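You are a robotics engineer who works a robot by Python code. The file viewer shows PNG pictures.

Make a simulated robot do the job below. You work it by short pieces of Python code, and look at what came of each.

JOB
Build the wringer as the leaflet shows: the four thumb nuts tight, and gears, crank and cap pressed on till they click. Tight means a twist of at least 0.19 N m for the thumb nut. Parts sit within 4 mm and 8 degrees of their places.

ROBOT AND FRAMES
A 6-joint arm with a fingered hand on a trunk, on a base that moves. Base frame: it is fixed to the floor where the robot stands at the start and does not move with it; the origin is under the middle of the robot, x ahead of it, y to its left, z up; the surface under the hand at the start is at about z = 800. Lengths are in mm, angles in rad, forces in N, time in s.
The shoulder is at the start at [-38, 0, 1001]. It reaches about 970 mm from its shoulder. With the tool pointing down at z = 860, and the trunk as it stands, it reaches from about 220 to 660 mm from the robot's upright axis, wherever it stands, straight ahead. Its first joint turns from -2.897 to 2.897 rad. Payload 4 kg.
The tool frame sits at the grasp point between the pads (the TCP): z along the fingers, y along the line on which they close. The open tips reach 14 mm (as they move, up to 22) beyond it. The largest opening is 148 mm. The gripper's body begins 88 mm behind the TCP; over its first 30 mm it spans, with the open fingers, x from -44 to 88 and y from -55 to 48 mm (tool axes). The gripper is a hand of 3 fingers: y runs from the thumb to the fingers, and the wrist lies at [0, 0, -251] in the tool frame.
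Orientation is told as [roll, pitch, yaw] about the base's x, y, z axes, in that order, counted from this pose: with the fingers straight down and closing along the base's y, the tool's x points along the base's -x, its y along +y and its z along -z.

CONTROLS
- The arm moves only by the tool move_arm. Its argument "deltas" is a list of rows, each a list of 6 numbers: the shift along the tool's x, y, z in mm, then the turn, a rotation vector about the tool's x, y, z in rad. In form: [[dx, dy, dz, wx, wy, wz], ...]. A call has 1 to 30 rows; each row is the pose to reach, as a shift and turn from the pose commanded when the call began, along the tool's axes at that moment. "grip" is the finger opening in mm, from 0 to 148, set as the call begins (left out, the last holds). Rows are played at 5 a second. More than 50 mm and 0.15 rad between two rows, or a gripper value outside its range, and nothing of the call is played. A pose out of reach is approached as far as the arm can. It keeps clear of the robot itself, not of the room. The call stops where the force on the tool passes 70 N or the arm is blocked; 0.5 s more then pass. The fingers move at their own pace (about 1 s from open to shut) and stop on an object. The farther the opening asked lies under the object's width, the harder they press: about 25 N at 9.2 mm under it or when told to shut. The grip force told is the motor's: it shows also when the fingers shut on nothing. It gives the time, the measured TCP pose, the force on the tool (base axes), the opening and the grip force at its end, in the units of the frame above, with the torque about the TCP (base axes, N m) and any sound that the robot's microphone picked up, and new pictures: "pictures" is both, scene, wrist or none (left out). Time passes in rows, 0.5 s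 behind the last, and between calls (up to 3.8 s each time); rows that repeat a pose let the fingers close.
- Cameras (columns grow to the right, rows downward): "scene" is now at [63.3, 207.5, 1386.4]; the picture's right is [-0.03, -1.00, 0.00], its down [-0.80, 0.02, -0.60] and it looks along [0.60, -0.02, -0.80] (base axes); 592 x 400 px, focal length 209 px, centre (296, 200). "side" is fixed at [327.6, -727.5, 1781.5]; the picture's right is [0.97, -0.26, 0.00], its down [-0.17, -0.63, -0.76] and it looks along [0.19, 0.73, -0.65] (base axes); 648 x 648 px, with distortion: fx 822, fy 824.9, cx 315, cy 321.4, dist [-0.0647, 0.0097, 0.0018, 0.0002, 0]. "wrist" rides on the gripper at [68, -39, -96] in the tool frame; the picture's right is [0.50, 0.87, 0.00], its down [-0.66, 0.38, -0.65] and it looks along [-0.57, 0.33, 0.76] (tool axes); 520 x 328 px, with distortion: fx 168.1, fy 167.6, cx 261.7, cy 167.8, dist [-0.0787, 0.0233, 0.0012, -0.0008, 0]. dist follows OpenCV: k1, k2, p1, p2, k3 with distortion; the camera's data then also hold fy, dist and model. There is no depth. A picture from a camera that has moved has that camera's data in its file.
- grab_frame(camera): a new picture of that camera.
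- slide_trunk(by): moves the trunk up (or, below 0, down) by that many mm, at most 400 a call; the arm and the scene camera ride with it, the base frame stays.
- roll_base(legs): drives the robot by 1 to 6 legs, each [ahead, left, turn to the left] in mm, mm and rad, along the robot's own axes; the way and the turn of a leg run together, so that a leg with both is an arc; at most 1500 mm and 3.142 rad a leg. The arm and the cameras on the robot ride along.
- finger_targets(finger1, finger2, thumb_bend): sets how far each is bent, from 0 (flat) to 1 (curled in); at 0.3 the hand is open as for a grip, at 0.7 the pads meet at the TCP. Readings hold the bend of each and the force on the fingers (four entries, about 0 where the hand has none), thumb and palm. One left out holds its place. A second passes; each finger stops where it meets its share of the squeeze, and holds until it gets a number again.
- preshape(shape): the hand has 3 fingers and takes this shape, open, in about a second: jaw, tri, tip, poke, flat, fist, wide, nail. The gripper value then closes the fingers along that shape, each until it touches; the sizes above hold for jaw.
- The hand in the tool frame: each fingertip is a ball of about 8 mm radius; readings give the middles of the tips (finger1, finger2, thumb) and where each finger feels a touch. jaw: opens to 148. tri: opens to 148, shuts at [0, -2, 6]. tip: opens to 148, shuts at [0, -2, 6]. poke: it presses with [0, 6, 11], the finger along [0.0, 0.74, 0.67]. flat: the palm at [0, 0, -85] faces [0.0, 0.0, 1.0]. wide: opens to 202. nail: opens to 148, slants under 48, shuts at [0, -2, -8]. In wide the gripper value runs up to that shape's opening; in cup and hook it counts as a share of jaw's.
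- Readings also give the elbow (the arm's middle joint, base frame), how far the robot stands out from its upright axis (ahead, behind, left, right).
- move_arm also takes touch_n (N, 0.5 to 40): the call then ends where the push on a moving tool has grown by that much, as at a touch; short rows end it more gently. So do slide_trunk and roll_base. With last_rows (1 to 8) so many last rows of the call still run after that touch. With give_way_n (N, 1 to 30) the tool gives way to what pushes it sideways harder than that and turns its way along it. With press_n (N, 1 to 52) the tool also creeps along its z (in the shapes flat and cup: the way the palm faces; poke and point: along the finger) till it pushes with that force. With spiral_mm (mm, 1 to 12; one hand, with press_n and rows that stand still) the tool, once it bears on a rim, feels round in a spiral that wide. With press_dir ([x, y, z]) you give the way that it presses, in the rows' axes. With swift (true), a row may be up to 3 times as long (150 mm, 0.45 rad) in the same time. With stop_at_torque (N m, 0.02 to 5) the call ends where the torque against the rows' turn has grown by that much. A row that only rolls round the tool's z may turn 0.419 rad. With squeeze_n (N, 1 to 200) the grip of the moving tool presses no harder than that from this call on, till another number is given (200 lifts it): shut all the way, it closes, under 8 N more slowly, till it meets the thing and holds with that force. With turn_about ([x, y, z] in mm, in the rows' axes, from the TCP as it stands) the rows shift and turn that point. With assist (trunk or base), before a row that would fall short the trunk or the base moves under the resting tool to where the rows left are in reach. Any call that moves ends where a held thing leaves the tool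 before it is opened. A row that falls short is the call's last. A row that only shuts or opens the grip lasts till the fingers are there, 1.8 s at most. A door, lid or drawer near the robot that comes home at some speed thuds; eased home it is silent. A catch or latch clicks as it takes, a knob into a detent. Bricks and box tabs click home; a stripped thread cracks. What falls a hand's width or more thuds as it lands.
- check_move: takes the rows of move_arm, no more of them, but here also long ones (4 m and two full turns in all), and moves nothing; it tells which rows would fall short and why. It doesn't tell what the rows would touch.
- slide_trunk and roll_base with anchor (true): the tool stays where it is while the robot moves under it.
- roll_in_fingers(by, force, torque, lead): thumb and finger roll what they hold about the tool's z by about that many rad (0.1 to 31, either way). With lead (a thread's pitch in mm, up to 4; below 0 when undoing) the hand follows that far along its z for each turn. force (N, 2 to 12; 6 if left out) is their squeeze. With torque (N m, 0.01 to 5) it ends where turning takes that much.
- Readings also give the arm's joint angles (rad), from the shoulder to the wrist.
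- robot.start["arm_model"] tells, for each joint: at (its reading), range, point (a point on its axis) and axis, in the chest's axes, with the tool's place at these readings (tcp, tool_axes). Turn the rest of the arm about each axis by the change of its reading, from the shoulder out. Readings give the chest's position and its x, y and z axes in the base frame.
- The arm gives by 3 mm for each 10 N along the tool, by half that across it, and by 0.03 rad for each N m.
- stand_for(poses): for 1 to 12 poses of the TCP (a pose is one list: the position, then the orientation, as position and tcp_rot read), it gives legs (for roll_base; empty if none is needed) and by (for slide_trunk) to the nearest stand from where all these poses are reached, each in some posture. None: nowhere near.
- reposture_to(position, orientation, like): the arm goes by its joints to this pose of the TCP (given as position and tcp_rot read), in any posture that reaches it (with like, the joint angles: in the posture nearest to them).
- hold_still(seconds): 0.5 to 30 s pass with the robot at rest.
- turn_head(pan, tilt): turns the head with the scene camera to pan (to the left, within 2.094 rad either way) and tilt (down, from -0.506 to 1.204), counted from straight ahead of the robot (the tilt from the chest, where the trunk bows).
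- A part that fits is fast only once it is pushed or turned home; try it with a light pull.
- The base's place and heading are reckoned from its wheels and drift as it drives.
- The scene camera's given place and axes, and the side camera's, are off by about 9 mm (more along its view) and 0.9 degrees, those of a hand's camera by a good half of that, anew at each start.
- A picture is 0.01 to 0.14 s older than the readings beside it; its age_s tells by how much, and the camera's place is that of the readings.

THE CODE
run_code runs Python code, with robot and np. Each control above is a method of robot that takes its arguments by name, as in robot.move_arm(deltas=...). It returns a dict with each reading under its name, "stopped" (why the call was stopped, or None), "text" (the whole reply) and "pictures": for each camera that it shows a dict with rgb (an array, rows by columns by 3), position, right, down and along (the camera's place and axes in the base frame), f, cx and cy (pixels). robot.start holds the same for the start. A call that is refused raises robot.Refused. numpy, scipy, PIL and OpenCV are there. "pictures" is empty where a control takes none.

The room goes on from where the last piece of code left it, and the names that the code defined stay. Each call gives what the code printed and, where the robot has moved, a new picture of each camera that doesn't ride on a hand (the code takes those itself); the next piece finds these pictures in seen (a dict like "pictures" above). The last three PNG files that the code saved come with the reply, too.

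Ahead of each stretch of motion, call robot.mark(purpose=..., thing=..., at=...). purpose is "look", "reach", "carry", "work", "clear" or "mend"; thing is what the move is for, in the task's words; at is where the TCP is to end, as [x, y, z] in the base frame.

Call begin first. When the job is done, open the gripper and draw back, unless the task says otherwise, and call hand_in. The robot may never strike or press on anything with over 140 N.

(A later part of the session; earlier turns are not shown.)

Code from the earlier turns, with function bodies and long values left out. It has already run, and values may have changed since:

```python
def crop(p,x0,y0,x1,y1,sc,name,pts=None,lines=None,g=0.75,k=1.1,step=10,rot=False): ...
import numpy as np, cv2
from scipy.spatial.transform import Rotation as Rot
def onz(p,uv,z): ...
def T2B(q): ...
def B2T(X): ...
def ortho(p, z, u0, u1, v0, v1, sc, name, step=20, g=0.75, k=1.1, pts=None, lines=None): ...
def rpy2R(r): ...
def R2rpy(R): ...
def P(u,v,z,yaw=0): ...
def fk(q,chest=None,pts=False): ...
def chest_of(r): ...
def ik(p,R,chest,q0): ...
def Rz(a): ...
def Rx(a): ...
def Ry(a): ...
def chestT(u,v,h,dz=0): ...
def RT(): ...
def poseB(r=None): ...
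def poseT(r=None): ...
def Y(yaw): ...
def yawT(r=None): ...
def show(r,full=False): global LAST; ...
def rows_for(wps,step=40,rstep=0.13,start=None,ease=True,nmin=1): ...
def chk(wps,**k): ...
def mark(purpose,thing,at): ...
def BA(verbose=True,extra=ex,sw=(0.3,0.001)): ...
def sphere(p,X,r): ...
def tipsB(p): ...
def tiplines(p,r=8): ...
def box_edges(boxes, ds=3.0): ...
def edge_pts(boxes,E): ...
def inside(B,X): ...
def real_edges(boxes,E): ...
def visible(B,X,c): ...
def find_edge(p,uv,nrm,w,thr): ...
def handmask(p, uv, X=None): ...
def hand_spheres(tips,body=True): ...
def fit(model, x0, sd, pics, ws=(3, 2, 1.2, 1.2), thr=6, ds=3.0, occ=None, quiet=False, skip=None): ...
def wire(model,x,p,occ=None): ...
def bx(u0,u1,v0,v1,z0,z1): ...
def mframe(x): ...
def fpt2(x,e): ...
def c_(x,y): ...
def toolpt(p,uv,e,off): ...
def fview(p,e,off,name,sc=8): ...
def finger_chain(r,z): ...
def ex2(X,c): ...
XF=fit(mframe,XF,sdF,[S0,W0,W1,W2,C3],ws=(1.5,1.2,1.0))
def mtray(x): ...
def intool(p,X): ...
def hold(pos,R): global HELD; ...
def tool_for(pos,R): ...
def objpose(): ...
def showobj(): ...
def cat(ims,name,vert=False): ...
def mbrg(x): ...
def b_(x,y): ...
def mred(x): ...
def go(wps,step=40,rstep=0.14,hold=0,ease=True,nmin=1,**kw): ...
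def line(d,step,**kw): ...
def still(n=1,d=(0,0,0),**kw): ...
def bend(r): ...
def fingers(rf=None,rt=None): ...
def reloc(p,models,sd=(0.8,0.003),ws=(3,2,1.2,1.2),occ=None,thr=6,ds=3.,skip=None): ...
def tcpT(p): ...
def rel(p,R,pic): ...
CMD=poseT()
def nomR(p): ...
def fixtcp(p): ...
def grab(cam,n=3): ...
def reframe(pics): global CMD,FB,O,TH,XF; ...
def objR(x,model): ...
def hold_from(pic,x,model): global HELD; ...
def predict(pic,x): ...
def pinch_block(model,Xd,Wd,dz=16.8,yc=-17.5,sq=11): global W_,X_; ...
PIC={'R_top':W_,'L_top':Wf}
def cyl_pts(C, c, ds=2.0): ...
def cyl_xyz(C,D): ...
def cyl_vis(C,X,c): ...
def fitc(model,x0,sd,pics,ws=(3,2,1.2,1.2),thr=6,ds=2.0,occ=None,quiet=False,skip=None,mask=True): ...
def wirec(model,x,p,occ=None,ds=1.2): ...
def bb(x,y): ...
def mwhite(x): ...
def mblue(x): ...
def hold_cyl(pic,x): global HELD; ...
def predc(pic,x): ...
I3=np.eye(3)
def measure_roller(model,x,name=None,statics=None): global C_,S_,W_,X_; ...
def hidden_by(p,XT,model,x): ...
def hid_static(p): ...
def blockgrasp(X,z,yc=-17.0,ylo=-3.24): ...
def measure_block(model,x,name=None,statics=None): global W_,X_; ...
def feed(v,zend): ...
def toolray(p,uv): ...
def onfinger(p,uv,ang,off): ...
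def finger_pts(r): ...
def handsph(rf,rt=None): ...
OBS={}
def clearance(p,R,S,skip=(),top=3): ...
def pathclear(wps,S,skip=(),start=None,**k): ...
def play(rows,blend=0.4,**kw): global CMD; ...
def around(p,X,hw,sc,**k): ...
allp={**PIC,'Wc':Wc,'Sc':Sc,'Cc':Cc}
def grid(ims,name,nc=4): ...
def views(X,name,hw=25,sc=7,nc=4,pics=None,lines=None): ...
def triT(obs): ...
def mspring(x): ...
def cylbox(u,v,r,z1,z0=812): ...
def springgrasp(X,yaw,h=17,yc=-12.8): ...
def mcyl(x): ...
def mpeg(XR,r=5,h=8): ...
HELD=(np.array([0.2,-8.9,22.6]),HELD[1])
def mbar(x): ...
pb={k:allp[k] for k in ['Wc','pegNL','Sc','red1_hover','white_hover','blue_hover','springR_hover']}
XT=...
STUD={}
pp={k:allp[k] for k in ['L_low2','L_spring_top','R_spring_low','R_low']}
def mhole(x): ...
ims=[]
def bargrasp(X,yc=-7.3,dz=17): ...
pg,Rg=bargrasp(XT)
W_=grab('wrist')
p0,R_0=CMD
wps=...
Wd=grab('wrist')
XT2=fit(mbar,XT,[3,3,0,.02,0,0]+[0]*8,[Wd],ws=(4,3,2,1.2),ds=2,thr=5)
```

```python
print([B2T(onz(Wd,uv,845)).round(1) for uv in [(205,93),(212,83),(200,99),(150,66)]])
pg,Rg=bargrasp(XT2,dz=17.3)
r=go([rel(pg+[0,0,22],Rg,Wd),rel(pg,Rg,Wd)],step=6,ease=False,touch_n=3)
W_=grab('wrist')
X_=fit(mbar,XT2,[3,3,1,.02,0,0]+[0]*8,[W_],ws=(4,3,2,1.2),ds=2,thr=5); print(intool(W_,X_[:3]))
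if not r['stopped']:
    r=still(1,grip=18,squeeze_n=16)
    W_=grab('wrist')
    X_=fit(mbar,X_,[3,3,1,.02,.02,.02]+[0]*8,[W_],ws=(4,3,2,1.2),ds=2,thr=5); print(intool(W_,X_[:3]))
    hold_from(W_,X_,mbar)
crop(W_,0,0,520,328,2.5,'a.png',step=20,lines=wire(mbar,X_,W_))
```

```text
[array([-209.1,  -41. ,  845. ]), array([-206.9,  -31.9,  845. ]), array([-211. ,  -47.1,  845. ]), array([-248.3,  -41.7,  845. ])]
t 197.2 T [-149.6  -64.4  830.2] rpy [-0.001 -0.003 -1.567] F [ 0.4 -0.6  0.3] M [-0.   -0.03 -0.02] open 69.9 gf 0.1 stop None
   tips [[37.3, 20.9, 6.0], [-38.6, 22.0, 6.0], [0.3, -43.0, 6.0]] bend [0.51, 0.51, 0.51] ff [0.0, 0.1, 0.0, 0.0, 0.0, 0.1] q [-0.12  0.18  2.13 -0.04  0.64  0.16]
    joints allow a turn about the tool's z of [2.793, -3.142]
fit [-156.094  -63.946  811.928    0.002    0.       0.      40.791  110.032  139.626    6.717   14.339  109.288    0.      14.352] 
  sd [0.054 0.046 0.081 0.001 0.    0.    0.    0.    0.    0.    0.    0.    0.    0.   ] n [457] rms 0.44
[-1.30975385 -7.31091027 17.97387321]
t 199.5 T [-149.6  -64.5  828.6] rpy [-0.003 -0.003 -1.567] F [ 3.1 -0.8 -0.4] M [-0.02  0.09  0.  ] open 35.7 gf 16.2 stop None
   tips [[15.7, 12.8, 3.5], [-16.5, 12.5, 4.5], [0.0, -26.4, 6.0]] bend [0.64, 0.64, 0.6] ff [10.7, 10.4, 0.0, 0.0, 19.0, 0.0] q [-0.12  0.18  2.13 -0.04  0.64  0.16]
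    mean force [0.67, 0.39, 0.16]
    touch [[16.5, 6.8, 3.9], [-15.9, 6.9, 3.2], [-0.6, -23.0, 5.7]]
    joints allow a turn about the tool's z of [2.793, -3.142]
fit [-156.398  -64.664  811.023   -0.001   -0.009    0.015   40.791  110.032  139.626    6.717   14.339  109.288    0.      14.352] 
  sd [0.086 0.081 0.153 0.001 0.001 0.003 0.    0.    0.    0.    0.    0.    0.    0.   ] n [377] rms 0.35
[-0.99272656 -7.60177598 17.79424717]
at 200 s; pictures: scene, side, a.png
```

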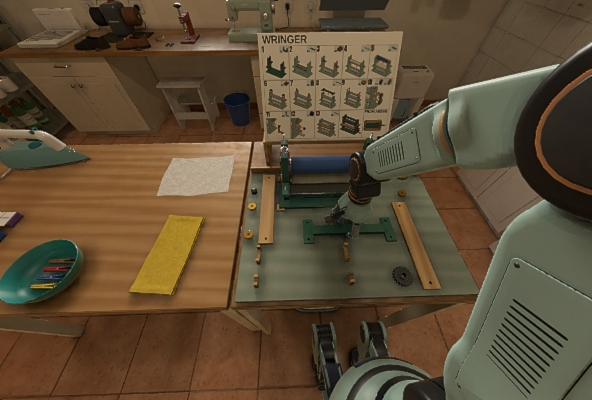

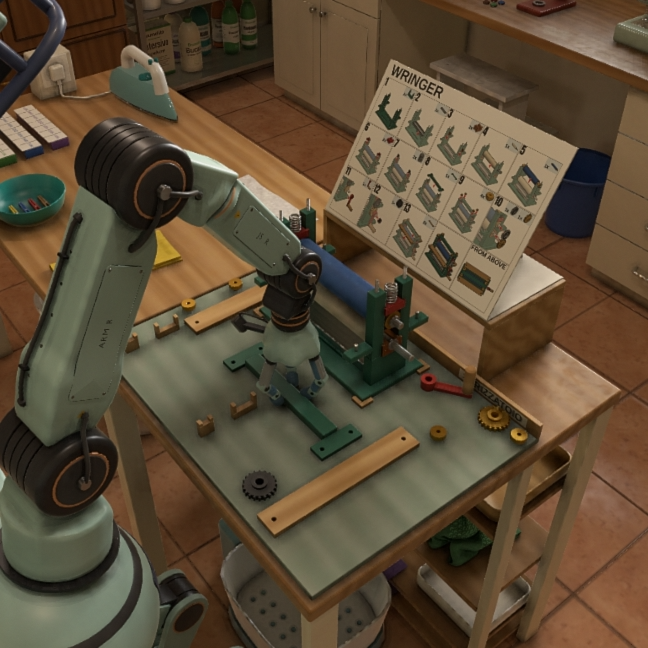

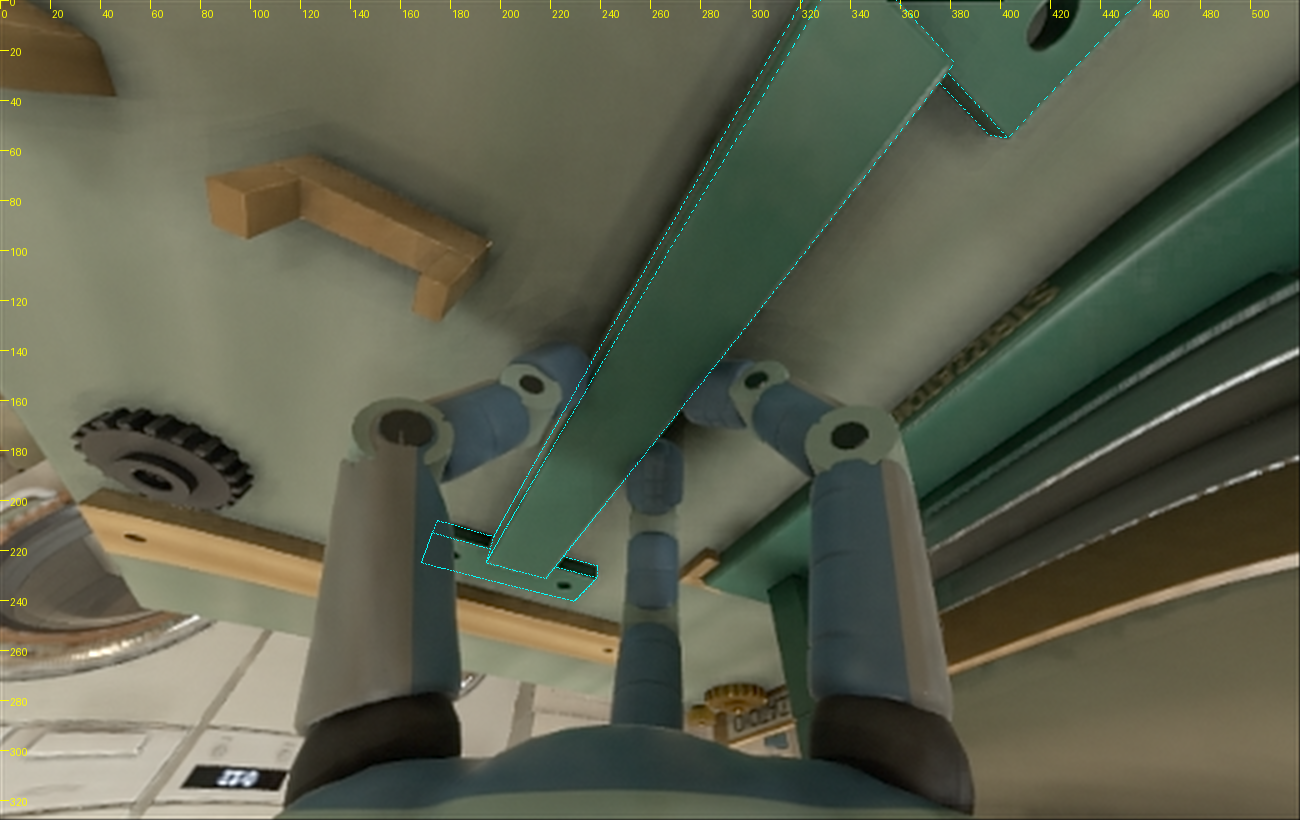

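```python
mark('carry','top bar',tool_for([0,0,1011],I3)[0])
r=go([(CMD[0]+[0,0,14],CMD[1])],step=5,hold=1)
W_=grab('wrist')
X_=fit(mbar,predict(W_,X_),[2,2,2,.02,.04,.04]+[0]*8,[W_],ws=(4,3,2,1.2),ds=2,thr=5); print(intool(W_,X_[:3]))
hold_from(W_,X_,mbar); print(Rot.from_matrix(HELD[1]@Y(-np.pi/2)).as_rotvec())
```

```text
t 201.2 T [-149.4  -64.6  844.8] rpy [ 0.002 -0.002 -1.567] F [ 0.3  0.1 -7.6] M [ 0.02 -0.06  0.  ] open 35.9 gf 16.0 stop None
   tips [[16.5, 11.7, 4.4], [-17.4, 10.3, 3.8], [0.2, -29.3, 5.8]] bend [0.65, 0.64, 0.59] ff [10.6, 9.8, 0.0, 0.0, 20.6, 0.0] q [-0.12  0.15  2.12 -0.04  0.68  0.16]
    touch [[16.0, 6.2, 5.0], [-17.0, 5.1, 4.4], [-0.1, -24.1, 5.9]]
    joints allow a turn about the tool's z of [2.793, -3.142]
fit [-159.413  -63.161  825.122   -0.018   -0.009   -0.039   40.791  110.032  139.626    6.717   14.339  109.288    0.      14.352] 
  sd [0.056 0.065 0.111 0.001 0.001 0.003 0.    0.    0.    0.    0.    0.    0.    0.   ] n [388] rms 0.35
[-0.69743343 -8.54144015 19.3996009 ]
[-0.03780027 -0.00741077  0.01938355]
at 201 s; pictures: scene, side
```

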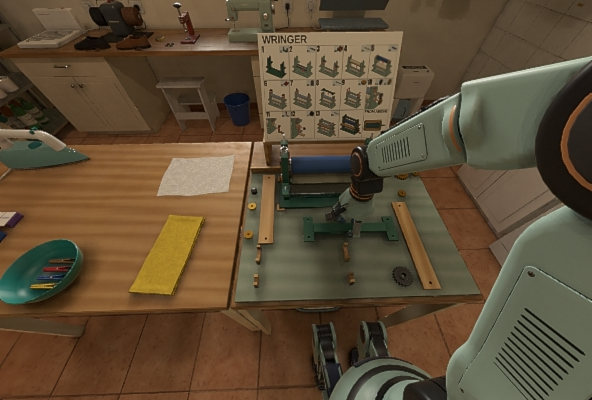

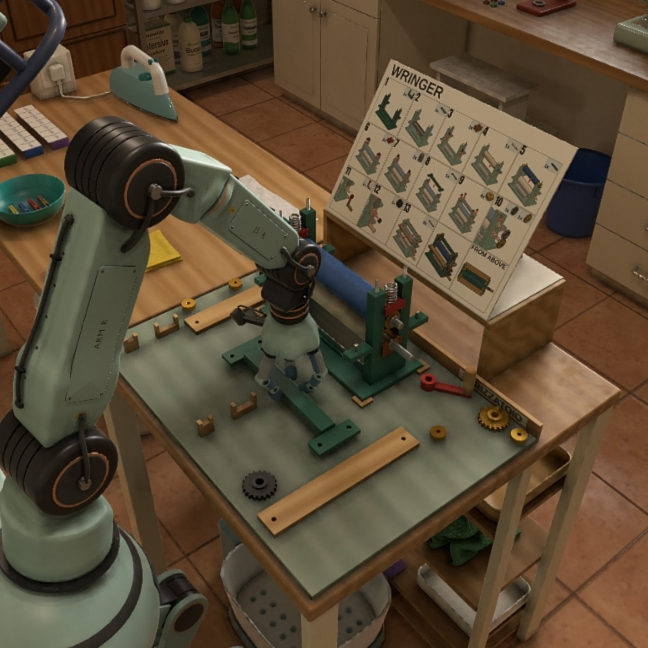

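```python
mark('mend','top bar',CMD[0]-[0,0,18])
r=go([(CMD[0]+[0,0,-14.5],CMD[1])],step=4)
W_=grab('wrist')
X_=fit(mbar,predict(W_,X_),[2,2,2,.02,.04,.04]+[0]*8,[W_],ws=(4,3,2,1.2),ds=2,thr=5); print(intool(W_,X_[:3]))
```

```text
t 202.4 T [-149.8  -64.6  829. ] rpy [-0.001 -0.002 -1.57 ] F [-1.2  0.6 -5.2] M [0.03 0.07 0.04] open 36.3 gf 15.9 stop None
   tips [[16.5, 11.7, 4.4], [-17.4, 10.3, 3.8], [0.2, -29.3, 5.8]] bend [0.65, 0.64, 0.59] ff [10.6, 10.7, 0.0, 0.0, 21.7, 0.0] q [-0.12  0.18  2.13 -0.04  0.64  0.16]
    touch [[16.2, 6.5, 3.4], [-17.6, 6.9, 4.3], [-0.2, -24.4, 6.1]]
    joints allow a turn about the tool's z of [2.793, -3.142]
fit [-158.043  -63.537  809.413   -0.014   -0.017   -0.025   40.791  110.032  139.626    6.717   14.339  109.288    0.      14.352] 
  sd [0.075 0.079 0.129 0.001 0.001 0.003 0.    0.    0.    0.    0.    0.    0.    0.   ] n [390] rms 0.34
[-0.69621397 -8.46067268 19.70877178]
at 202 s; pictures: scene, side
```

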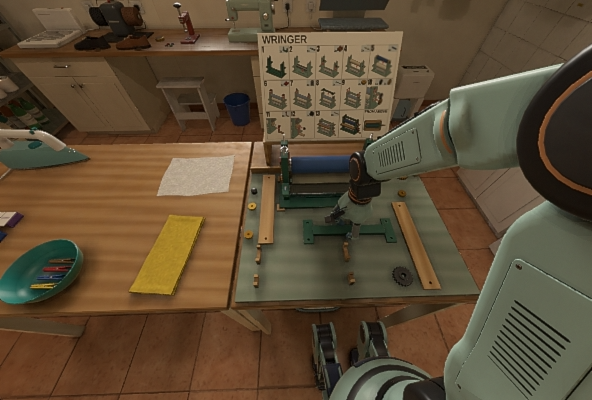

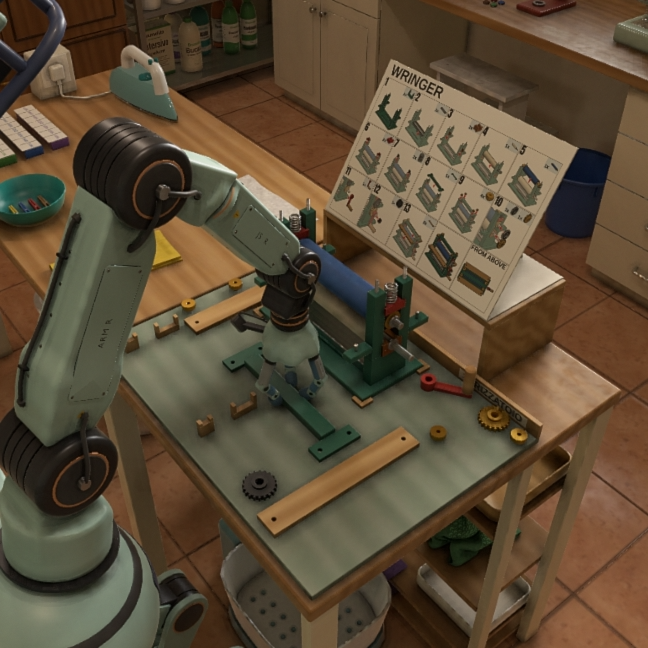

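```python
print(tcpT(W_)[0], Rot.from_matrix(tcpT(W_)[1]@Y(-np.pi/2).T).as_rotvec())
W2=grab('wrist'); reloc(W2,[mframe(XF)],ws=(4,3,2,1.2),skip=hid_static(W2))
X2=fit(mbar,predict(W2,X_),[2,2,2,.02,.04,.04]+[0]*8,[W2],ws=(3,2,1.2),ds=2,thr=5); print(intool(W2,X2[:3]))
Sc=grab('side')
X3=fit(mbar,X2,[2,2,2,.02,.04,.04]+[0]*8,[Sc],ws=(3,2,1.2),ds=2,thr=5)
crop(W2,130,0,480,260,4,'a.png',step=20,lines=wire(mbar,X2,W2)+wire(mframe,XF,W2))
crop(Sc,210,330,380,470,8,'b.png',lines=wire(mbar,X3,Sc))
```

```text
[-149.54798028  -62.78236919  829.10474295] [-0.00134684  0.00189972  0.00380948]
reloc n 347 rms 0.57 dTCP [ 0.37 -1.3   1.31] drot [-0.0072  0.0094 -0.0031]
fit [-157.882  -65.005  810.878   -0.017   -0.024   -0.016   40.791  110.032  139.626    6.717   14.339  109.288    0.      14.352] 
  sd [0.072 0.079 0.128 0.001 0.001 0.003 0.    0.    0.    0.    0.    0.    0.    0.   ] n [391] rms 0.34
[-0.74581338 -8.48280884 19.63794966]
fit [-159.444  -65.292  811.523   -0.009    0.004   -0.009   40.791  110.032  139.626    6.717   14.339  109.288    0.      14.352] 
  sd [0.709 1.017 1.268 0.001 0.002 0.004 0.    0.    0.    0.    0.    0.    0.    0.   ] n [533] rms 0.21
at 202 s; pictures: a.png, b.png
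```

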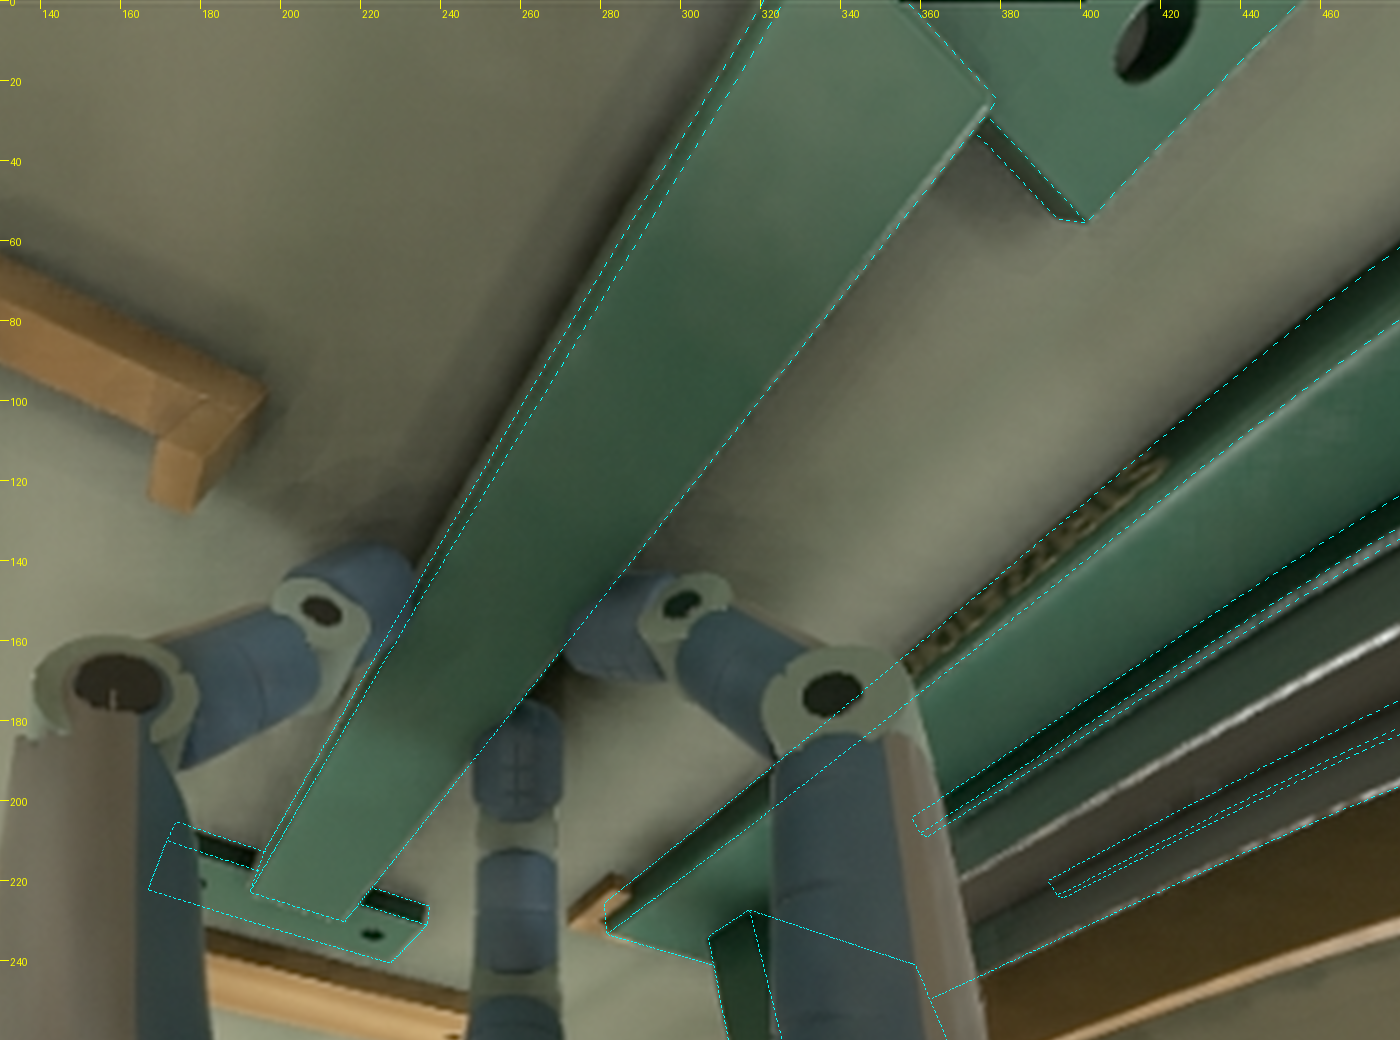

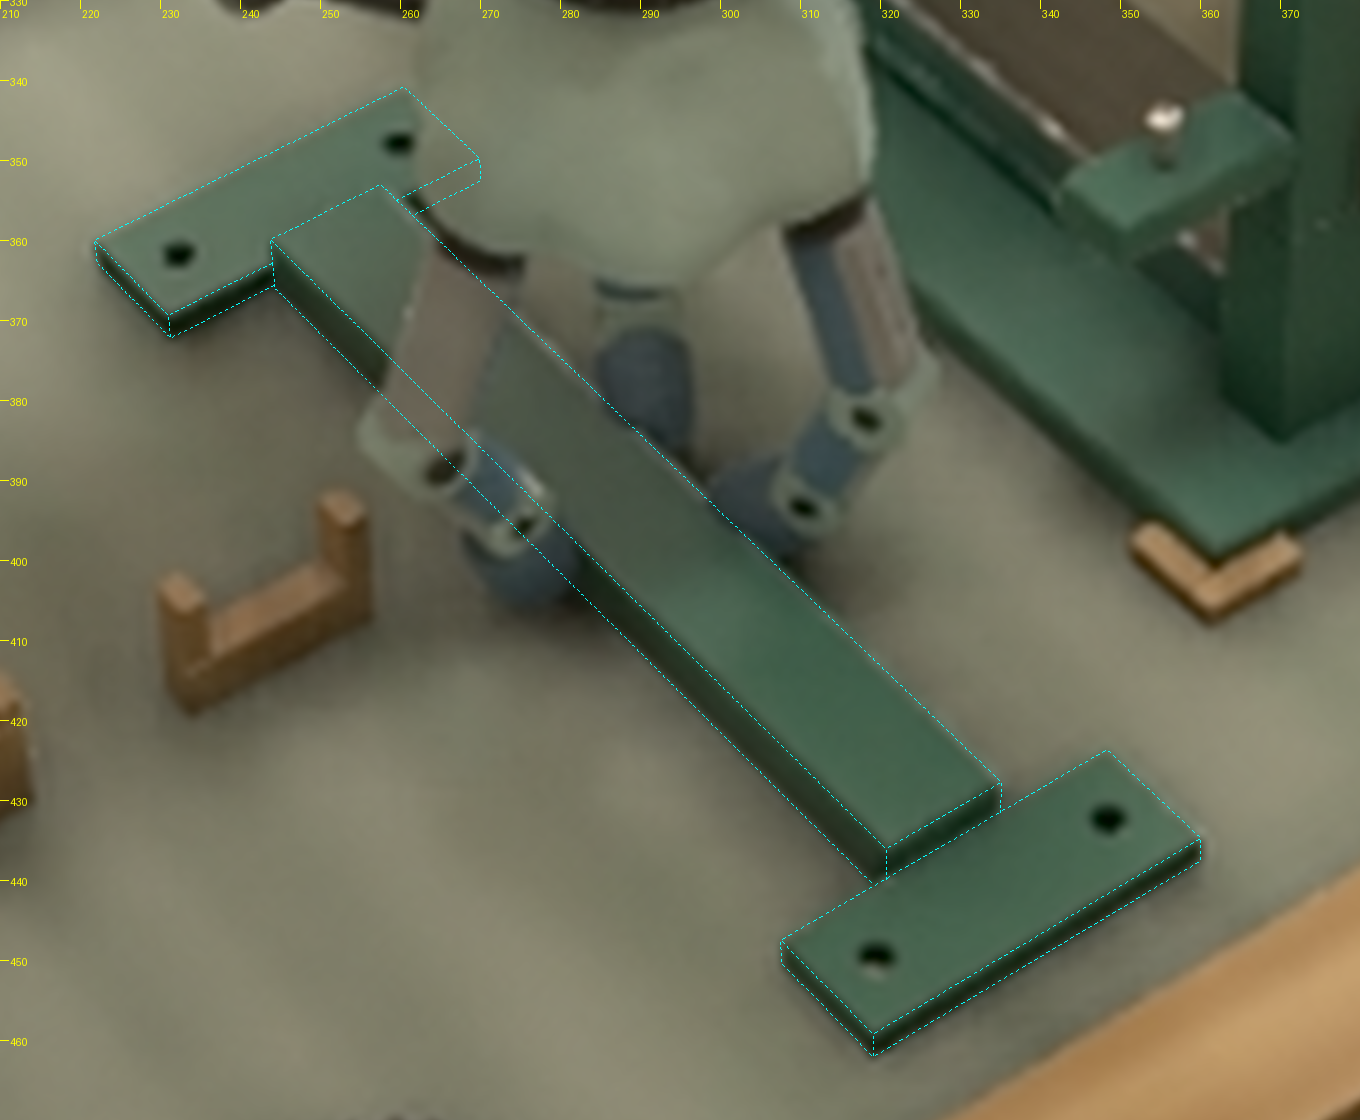

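```python
r=still(1,grip=52)
W_=grab('wrist'); Sc=grab('side')
X_=fit(mbar,X3,[2,2,2,.02,.04,.04]+[0]*8,[W_],ws=(4,3,2,1.2),ds=2,thr=5); print(intool(W_,X_[:3]))
r=line([0,0,-3.0],1.5,touch_n=3)
W_=grab('wrist')
X_=fit(mbar,X_,[2,2,2,.02,.04,.04]+[0]*8,[W_],ws=(4,3,2,1.2),ds=2,thr=5); print(intool(W_,X_[:3]))
```

```text
t 203.6 T [-150.   -64.7  828.5] rpy [ 0.001 -0.002 -1.57 ] F [-0.8 -0.   1.3] M [ 0.    0.01 -0.01] open 51.2 gf 0.0 stop None
   tips [[29.2, 16.8, 5.7], [-29.3, 16.8, 7.3], [0.0, -34.5, 5.3]] bend [0.56, 0.56, 0.56] ff [0.1, 0.0, 0.1, 0.0, 0.1, 0.0] q [-0.12  0.18  2.13 -0.04  0.64  0.16]
    mean force [-0.13, -0.2, -0.18]
    joints allow a turn about the tool's z of [2.793, -3.142]
fit [-159.064  -64.064  811.084   -0.012   -0.007    0.016   40.791  110.032  139.626    6.717   14.339  109.288    0.      14.352] 
  sd [0.079 0.075 0.139 0.001 0.001 0.003 0.    0.    0.    0.    0.    0.    0.    0.   ] n [426] rms 0.35
[-1.21062511 -9.44404514 17.53883079]
t 204.7 T [-150.3  -63.5  827.5] rpy [ 0.001 -0.002 -1.57 ] F [0.3 0.1 0.5] M [0.02 0.   0.03] open 51.6 gf 0.0 stop stopped in row 2: the force on the tool changed by as much as was asked; the commanded pose now lies on the row's line, as far along as the tool got
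   tips [[29.2, 16.8, 5.7], [-29.3, 16.8, 7.3], [0.0, -34.5, 5.3]] bend [0.56, 0.56, 0.56] ff [0.0, 0.2, 0.1, 0.0, 0.3, 0.1] q [-0.12  0.18  2.13 -0.04  0.63  0.16]
    touch [None, None, [1.5, -37.3, 14.8]]
    joints allow a turn about the tool's z of [2.793, -3.142]
    stopped in row 2 the force on the tool changed by as much as was asked; the commanded pose now lies on the row's line, as far along as the tool got
fit [-159.105  -63.838  811.151   -0.014   -0.007    0.018   40.791  110.032  139.626    6.717   14.339  109.288    0.      14.352] 
  sd [0.083 0.08  0.147 0.001 0.001 0.003 0.    0.    0.    0.    0.    0.    0.    0.   ] n [420] rms 0.33
[-1.23248456 -9.5441169  15.96596658]
at 205 s; pictures: scene, side
```

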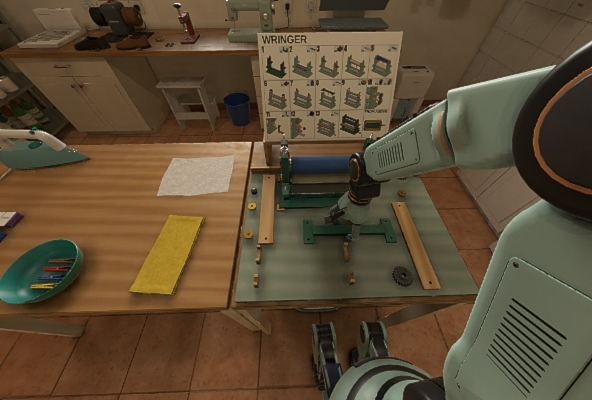

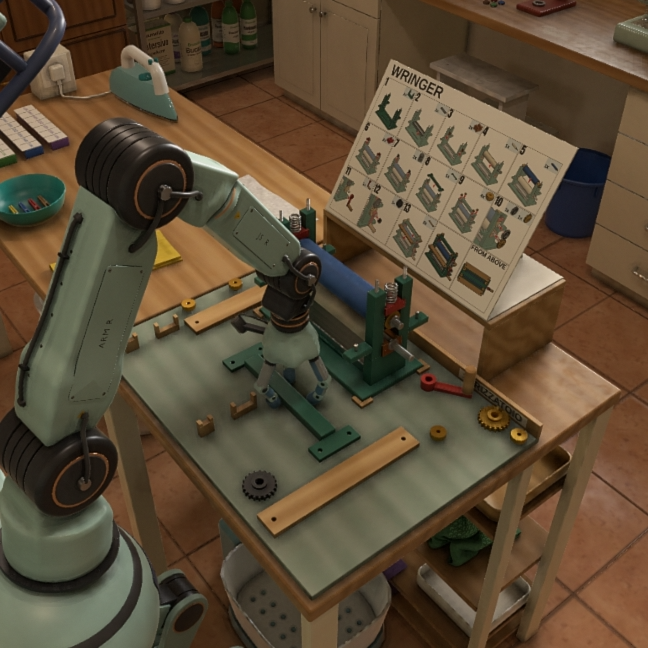

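```python
r=still(5,d=(-1.5,0,-1.3),grip=18,squeeze_n=18)
if r['grip_force']<14: r=show(robot.hold_still(seconds=0.5))
W_=grab('wrist')
X_=fit(mbar,X_,[2,2,2,.02,.04,.04]+[0]*8,[W_],ws=(4,3,2,1.2),ds=2,thr=5); print(intool(W_,X_[:3]))
hold_from(W_,X_,mbar); Wflat=W_; Xflat=X_.copy(); Sflat=grab('side')
XflatS=fit(mbar,X3,[2,2,0,.02,0,0]+[0]*8,[Sflat],ws=(3,2,1.2),ds=2,thr=5)
mark('carry','top bar',tool_for([0,0,1011],I3)[0])
r=go([(CMD[0]+[0,0,20],CMD[1])],step=6,hold=1)
W_=grab('wrist')
X_=fit(mbar,predict(W_,X_),[2,2,2,.02,.04,.04]+[0]*8,[W_],ws=(4,3,2,1.2),ds=2,thr=5); print(intool(W_,X_[:3]))
hold_from(W_,X_,mbar); print(Rot.from_matrix(HELD[1]@Y(-np.pi/2)).as_rotvec())
```

```text
t 206.3 T [-150.8  -64.6  827.5] rpy [-0.006  0.005 -1.568] F [0.7 0.1 3.1] M [-0.03  0.22  0.  ] open 34.2 gf 18.1 stop None
   tips [[12.3, 13.7, 3.5], [-13.0, 12.7, 2.7], [-0.2, -27.5, 5.3]] bend [0.66, 0.66, 0.6] ff [11.6, 11.7, 0.1, 0.1, 26.1, 0.0] q [-0.12  0.18  2.13 -0.03  0.63  0.14]
    mean force [-0.28, -0.06, 3.63]
    touch [[12.0, 6.7, 2.5], [-12.5, 7.5, 2.8], [0.0, -24.6, 8.5]]
    joints allow a turn about the tool's z of [2.793, -3.142]
fit [-160.335  -63.659  811.747   -0.013   -0.005    0.005   40.791  110.032  139.626    6.717   14.339  109.288    0.      14.352] 
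  sd [0.081 0.077 0.137 0.001 0.001 0.003 0.    0.    0.    0.    0.    0.    0.    0.   ] n [386] rms 0.31
[-1.06878434 -7.60720189 16.29414962]
fit [-159.838  -65.704  811.523   -0.009    0.004   -0.009   40.791  110.032  139.626    6.717   14.339  109.288    0.      14.352] 
  sd [0.072 0.08  0.    0.001 0.    0.    0.    0.    0.    0.    0.    0.    0.    0.   ] n [544] rms 0.2
t 208.0 T [-151.9  -64.5  846.7] rpy [ 0.004  0.007 -1.567] F [ 0.1  0.8 -7.4] M [-0.01 -0.04 -0.01] open 32.2 gf 18.2 stop None
   tips [[8.7, 12.0, 1.4], [-8.1, 11.9, 1.1], [0.8, -28.1, 6.7]] bend [0.69, 0.69, 0.6] ff [9.7, 9.6, 0.1, 0.0, 19.6, 0.0] q [-0.12  0.14  2.13 -0.03  0.68  0.14]
    touch [[9.0, 5.9, 3.1], [-8.3, 6.5, 3.2], [-0.2, -22.8, 6.3]]
    joints allow a turn about the tool's z of [2.793, -3.142]
fit [-159.789  -63.513  829.947   -0.008    0.02    -0.066   40.791  110.032  139.626    6.717   14.339  109.288    0.      14.352] 
  sd [0.067 0.075 0.137 0.001 0.001 0.003 0.    0.    0.    0.    0.    0.    0.    0.   ] n [353] rms 0.38
[-1.9489129  -8.10134366 17.17433772]
[-0.06312576  0.01281891  0.0113014 ]
at 208 s; pictures: scene, side
```

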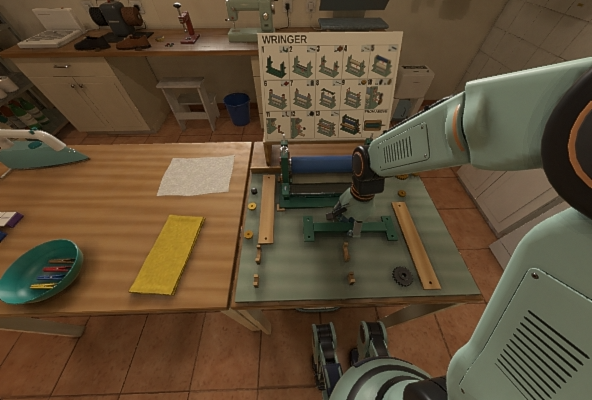

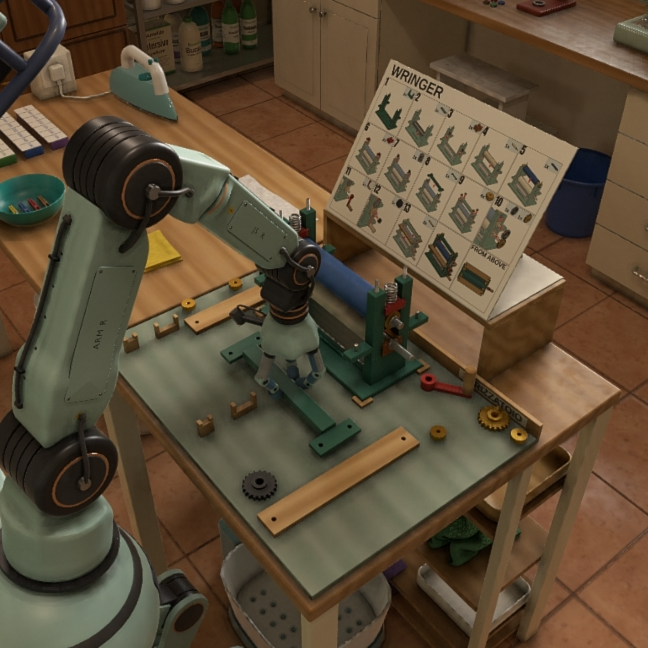

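```python
for i in range(4):
    W_=grab('wrist')
    X_=fit(mbar,X_,[2,2,2,.02,.04,.04]+[0]*8,[W_],ws=(3,2,1.2),ds=2,thr=5,quiet=True); print(intool(W_,X_[:3]).round(2),X_[3:6].round(4))
rr=robot.grab_frame(camera='side'); print(rr.keys()); print(rr['text'][:600])
Sc=grab('side')
X3=fit(mbar,X_,[2,2,2,.02,.04,.04]+[0]*8,[Sc],ws=(3,2,1.2),ds=2,thr=5)
crop(W_,150,100,350,250,7,'a.png',lines=wire(mbar,X_,W_))
crop(Sc,210,320,380,460,8,'b.png',lines=wire(mbar,X3,Sc))
```

```text
[-1.9  -8.   17.58] [-0.0082  0.0218 -0.0688]
[-1.83 -7.8  18.23] [-0.007   0.026  -0.0729]
[-1.9  -7.84 18.37] [-0.0051  0.0321 -0.0615]
[-1.91 -7.87 18.39] [-0.0051  0.0333 -0.0591]
dict_keys(['stopped', 'text', 'taken', 'pictures'])
taken
fit [-158.923  -63.24   827.304    0.009    0.054   -0.035   40.791  110.032  139.626    6.717   14.339  109.288    0.      14.352] 
  sd [0.749 1.075 1.312 0.001 0.002 0.005 0.    0.    0.    0.    0.    0.    0.    0.   ] n [478] rms 0.25
at 208 s; pictures: a.png, b.png
```

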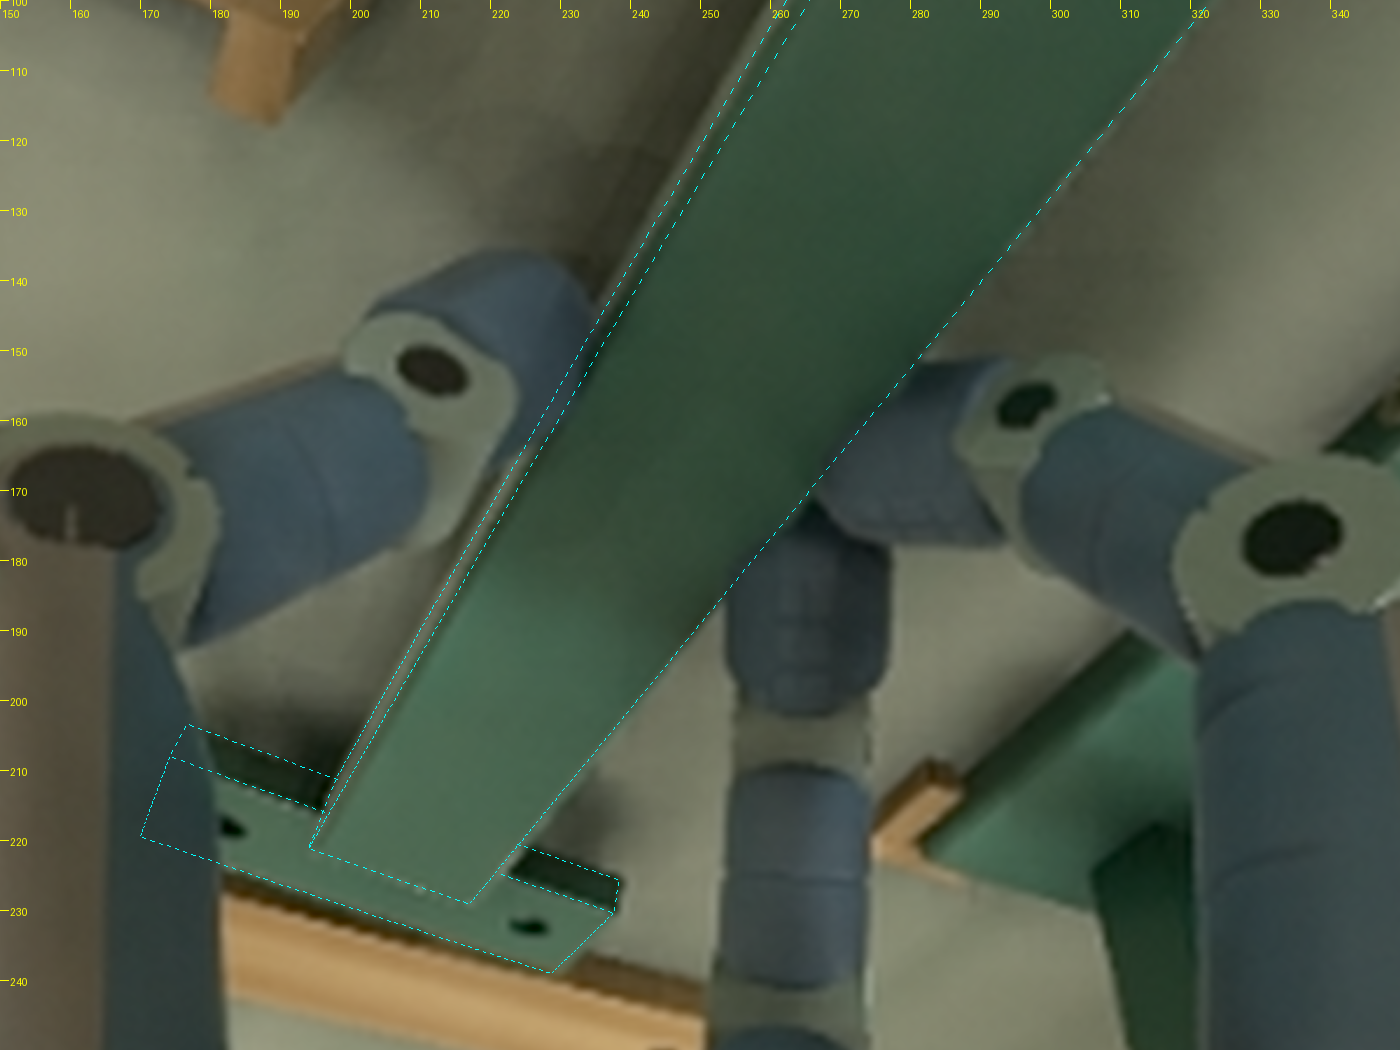

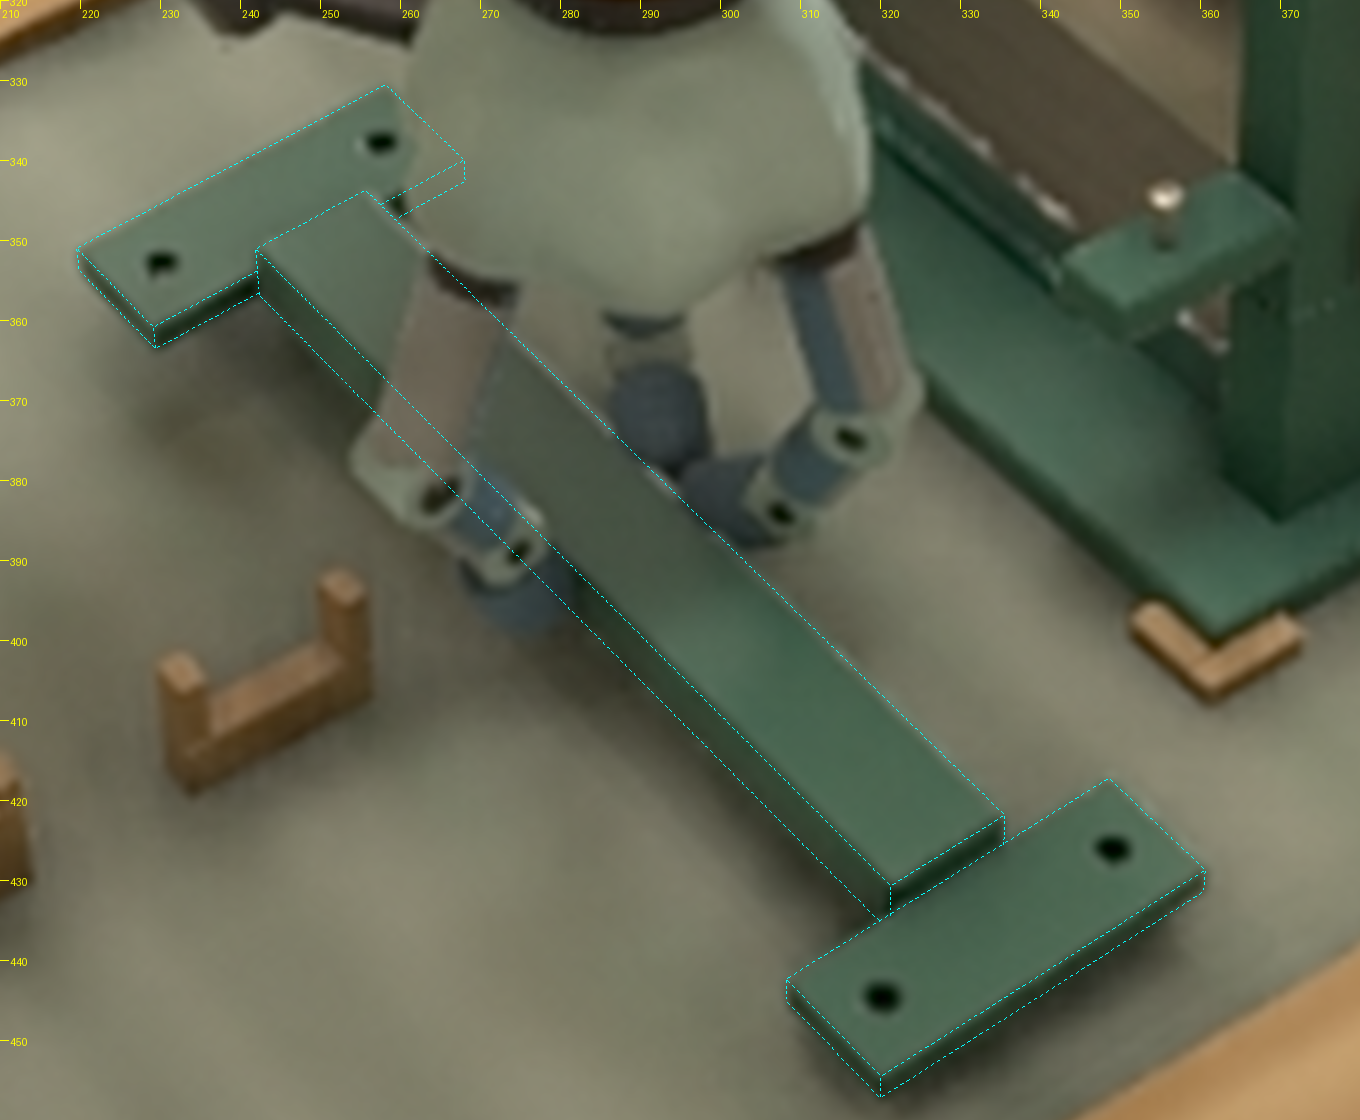

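```python
mark('mend','top bar',CMD[0]-[0,0,19])
r=go([(CMD[0]+[0,0,-17.5],CMD[1])],step=4.5)
r=still(1,grip=52)
W_=grab('wrist'); Sc=grab('side')
x=XflatS.copy(); x[4:6]=0
XflatS=fit(mbar,x,[3,3,0,.02,0,0]+[0]*8,[Sc],ws=(3,2,1.2),ds=2,thr=5)
X_=fit(mbar,XflatS,[2,2,2,.02,.04,.04]+[0]*8,[W_],ws=(4,3,2,1.2),ds=2,thr=5); X_=fit(mbar,X_,[2,2,2,.02,.04,.04]+[0]*8,[W_],ws=(2,1.2),ds=2,thr=5); print(intool(W_,X_[:3]), Rot.from_matrix(tcpT(W_)[1].T@mbar(X_)[1]@Y(-np.pi/2)).as_rotvec())
```

```text
t 209.3 T [-152.5  -63.1  829.9] rpy [ 0.002  0.007 -1.567] F [ 1.2 -0.8 -5.3] M [-0.01  0.02 -0.01] open 31.6 gf 18.6 stop None
   tips [[7.8, 12.5, 1.2], [-6.2, 13.7, 1.2], [-0.2, -26.1, 6.8]] bend [0.69, 0.7, 0.6] ff [9.6, 9.8, 0.0, 0.1, 18.5, 0.0] q [-0.12  0.18  2.14 -0.03  0.63  0.15]
    touch [[8.0, 7.8, 2.2], [-7.4, 6.9, 1.4], [-0.2, -23.5, 5.4]]
    joints allow a turn about the tool's z of [2.793, -3.142]
t 210.5 T [-151.7  -63.4  827.1] rpy [ 0.002  0.007 -1.567] F [-0.3  0.   0.1] M [ 0.01 -0.    0.02] open 53.7 gf 0.0 stop None
   tips [[28.9, 17.0, 4.8], [-29.0, 17.0, 4.2], [-0.1, -34.3, 5.7]] bend [0.56, 0.56, 0.55] ff [0.1, 0.0, 0.1, 0.0, 0.0, 0.1] q [-0.12  0.18  2.14 -0.03  0.63  0.15]
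    mean force [0.19, 0.3, -1.42]
    joints allow a turn about the tool's z of [2.793, -3.142]
fit [-159.376  -65.421  811.523    0.003    0.       0.      40.791  110.032  139.626    6.717   14.339  109.288    0.      14.352] 
  sd [0.073 0.082 0.    0.001 0.    0.    0.    0.    0.    0.    0.    0.    0.    0.   ] n [550] rms 0.21
fit [-159.226  -63.042  809.92     0.003   -0.009    0.      40.791  110.032  139.626    6.717   14.339  109.288    0.      14.352] 
  sd [0.071 0.08  0.115 0.001 0.001 0.003 0.    0.    0.    0.    0.    0.    0.    0.   ] n [440] rms 0.35
fit [-159.422  -62.823  810.143    0.002   -0.009    0.006   40.791  110.032  139.626    6.717   14.339  109.288    0.      14.352] 
  sd [0.071 0.076 0.118 0.001 0.001 0.003 0.    0.    0.    0.    0.    0.    0.    0.   ] n [441] rms 0.34
[-0.92360482 -7.12736701 17.55408488] [ 0.00641002 -0.01708781  0.00130523]
at 211 s; pictures: scene, side
```

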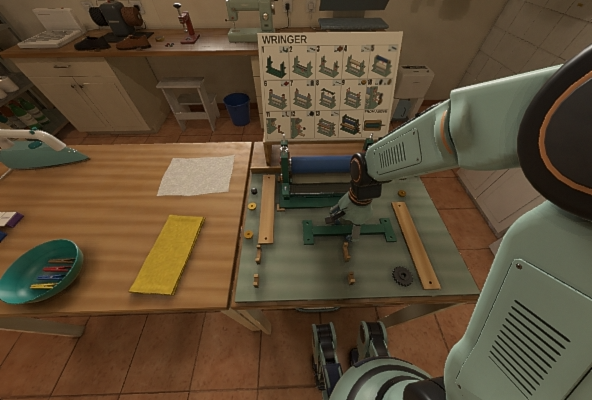

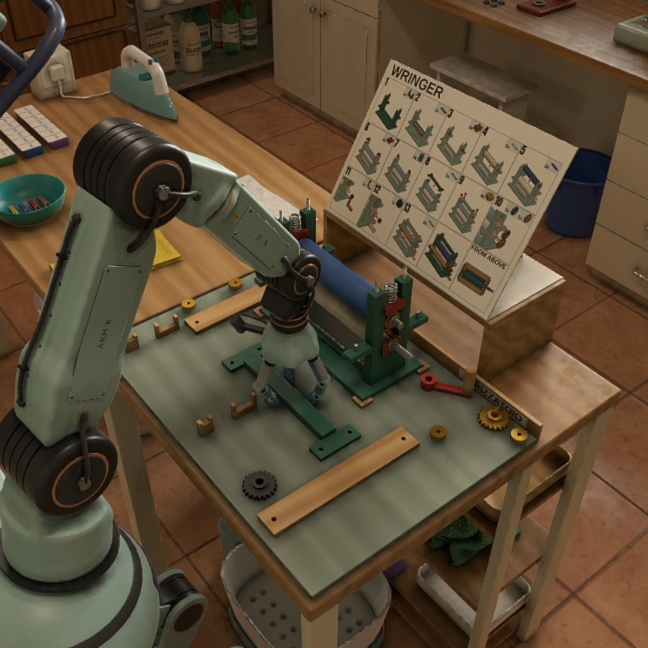

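```python
mark('reach','top bar',CMD[0]+[-2,-1.5,-2])
r=line([-2.2,-1.5,-2.0],1.7,squeeze_n=21)
r=fingers(None,10)
for i in range(2):
    if r['grip_force']>14: break
    r=show(robot.hold_still(seconds=0.5))
W_=grab('wrist')
X_=fit(mbar,X_,[2,2,2,.02,.04,.04]+[0]*8,[W_],ws=(4,3,2,1.2),ds=2,thr=5); X_=fit(mbar,X_,[2,2,2,.02,.04,.04]+[0]*8,[W_],ws=(2,1.2),ds=2,thr=5); print(intool(W_,X_[:3]))
hold_from(W_,X_,mbar); Wflat=W_; Xflat=X_.copy(); Sflat=grab('side')
XflatS=fit(mbar,XflatS,[2,2,0,.02,0,0]+[0]*8,[Sflat],ws=(3,2,1.2),ds=2,thr=5)
```

```text
t 211.3 T [-153.5  -65.6  825.8] rpy [ 0.004  0.005 -1.569] F [1.6 1.1 1.7] M [-0.01 -0.01  0.04] open 53.1 gf 0.1 stop None
   tips [[28.6, 18.1, 6.3], [-29.4, 18.3, 5.2], [-0.1, -34.3, 5.7]] bend [0.56, 0.56, 0.56] ff [0.4, 1.5, 0.0, 0.0, 0.2, 0.0] q [-0.12  0.18  2.15 -0.03  0.62  0.14]
    touch [[29.2, 15.0, 13.9], [-30.7, 12.8, 15.5], None]
    joints allow a turn about the tool's z of [2.793, -3.142]
t 212.1 T [-154.9  -66.6  830.5] rpy [-0.016  0.007 -1.568] F [-4.2  1.1 17.1] M [-0.05  0.69  0.03] open 41.3 gf 10.1 stop None
   tips [[29.3, 19.1, 6.4], [-29.0, 18.8, 5.5], [0.0, -28.5, 12.1]] bend [0.55, 0.55, 0.65] ff [1.6, 1.9, 0.0, 0.0, 17.3, 0.0] q [-0.11  0.17  2.13 -0.02  0.66  0.14]
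    mean force [-2.17, -0.59, 9.41]
    touch [[30.2, 12.2, 5.8], [-29.8, 12.4, 6.3], [-1.9, -32.2, 20.0]]
t 212.6 T [-155.1  -66.6  830.3] rpy [-0.02   0.005 -1.568] F [-5.5  0.3 15.8] M [-0.02  0.66  0.02] open 40.8 gf 9.4 stop None
   tips [[29.3, 19.1, 6.4], [-29.0, 18.8, 5.5], [0.0, -28.5, 12.1]] bend [0.55, 0.55, 0.65] ff [1.7, 2.1, 0.0, 0.1, 16.2, 0.0] q [-0.11  0.18  2.13 -0.02  0.66  0.14]
    mean force [-4.68, -1.83, 15.74]
    touch [[30.0, 13.1, 5.9], [-30.1, 13.5, 5.9], [-2.4, -32.1, 20.4]]
t 213.1 T [-155.1  -66.6  830.3] rpy [-0.02   0.005 -1.568] F [-5.1 -0.4 15.8] M [-0.03  0.67  0.05] open 40.8 gf 10.3 stop None
   tips [[29.3, 19.1, 6.4], [-29.0, 18.8, 5.5], [0.0, -28.5, 12.1]] bend [0.55, 0.55, 0.65] ff [1.6, 2.2, 0.0, 0.0, 16.1, 0.0] q [-0.11  0.18  2.13 -0.02  0.66  0.14]
    mean force [-4.47, -2.09, 15.69]
    touch [[30.4, 13.0, 6.3], [-30.3, 12.9, 6.2], [-1.7, -32.1, 20.0]]
fit [-159.87   -63.57   810.757    0.001   -0.011    0.005   40.791  110.032  139.626    6.717   14.339  109.288    0.      14.352] 
  sd [0.077 0.08  0.127 0.001 0.001 0.003 0.    0.    0.    0.    0.    0.    0.    0.   ] n [426] rms 0.3
fit [-159.855  -63.562  810.735    0.001   -0.011    0.005   40.791  110.032  139.626    6.717   14.339  109.288    0.      14.352] 
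  sd [0.077 0.08  0.127 0.001 0.001 0.003 0.    0.    0.    0.    0.    0.    0.    0.   ] n [423] rms 0.3
[ 1.11753218 -1.92703949 21.04332611]
fit [-159.476  -65.481  811.523    0.003    0.       0.      40.791  110.032  139.626    6.717   14.339  109.288    0.      14.352] 
  sd [0.073 0.082 0.    0.001 0.    0.    0.    0.    0.    0.    0.    0.    0.    0.   ] n [544] rms 0.21
at 213 s; pictures: scene, side
```

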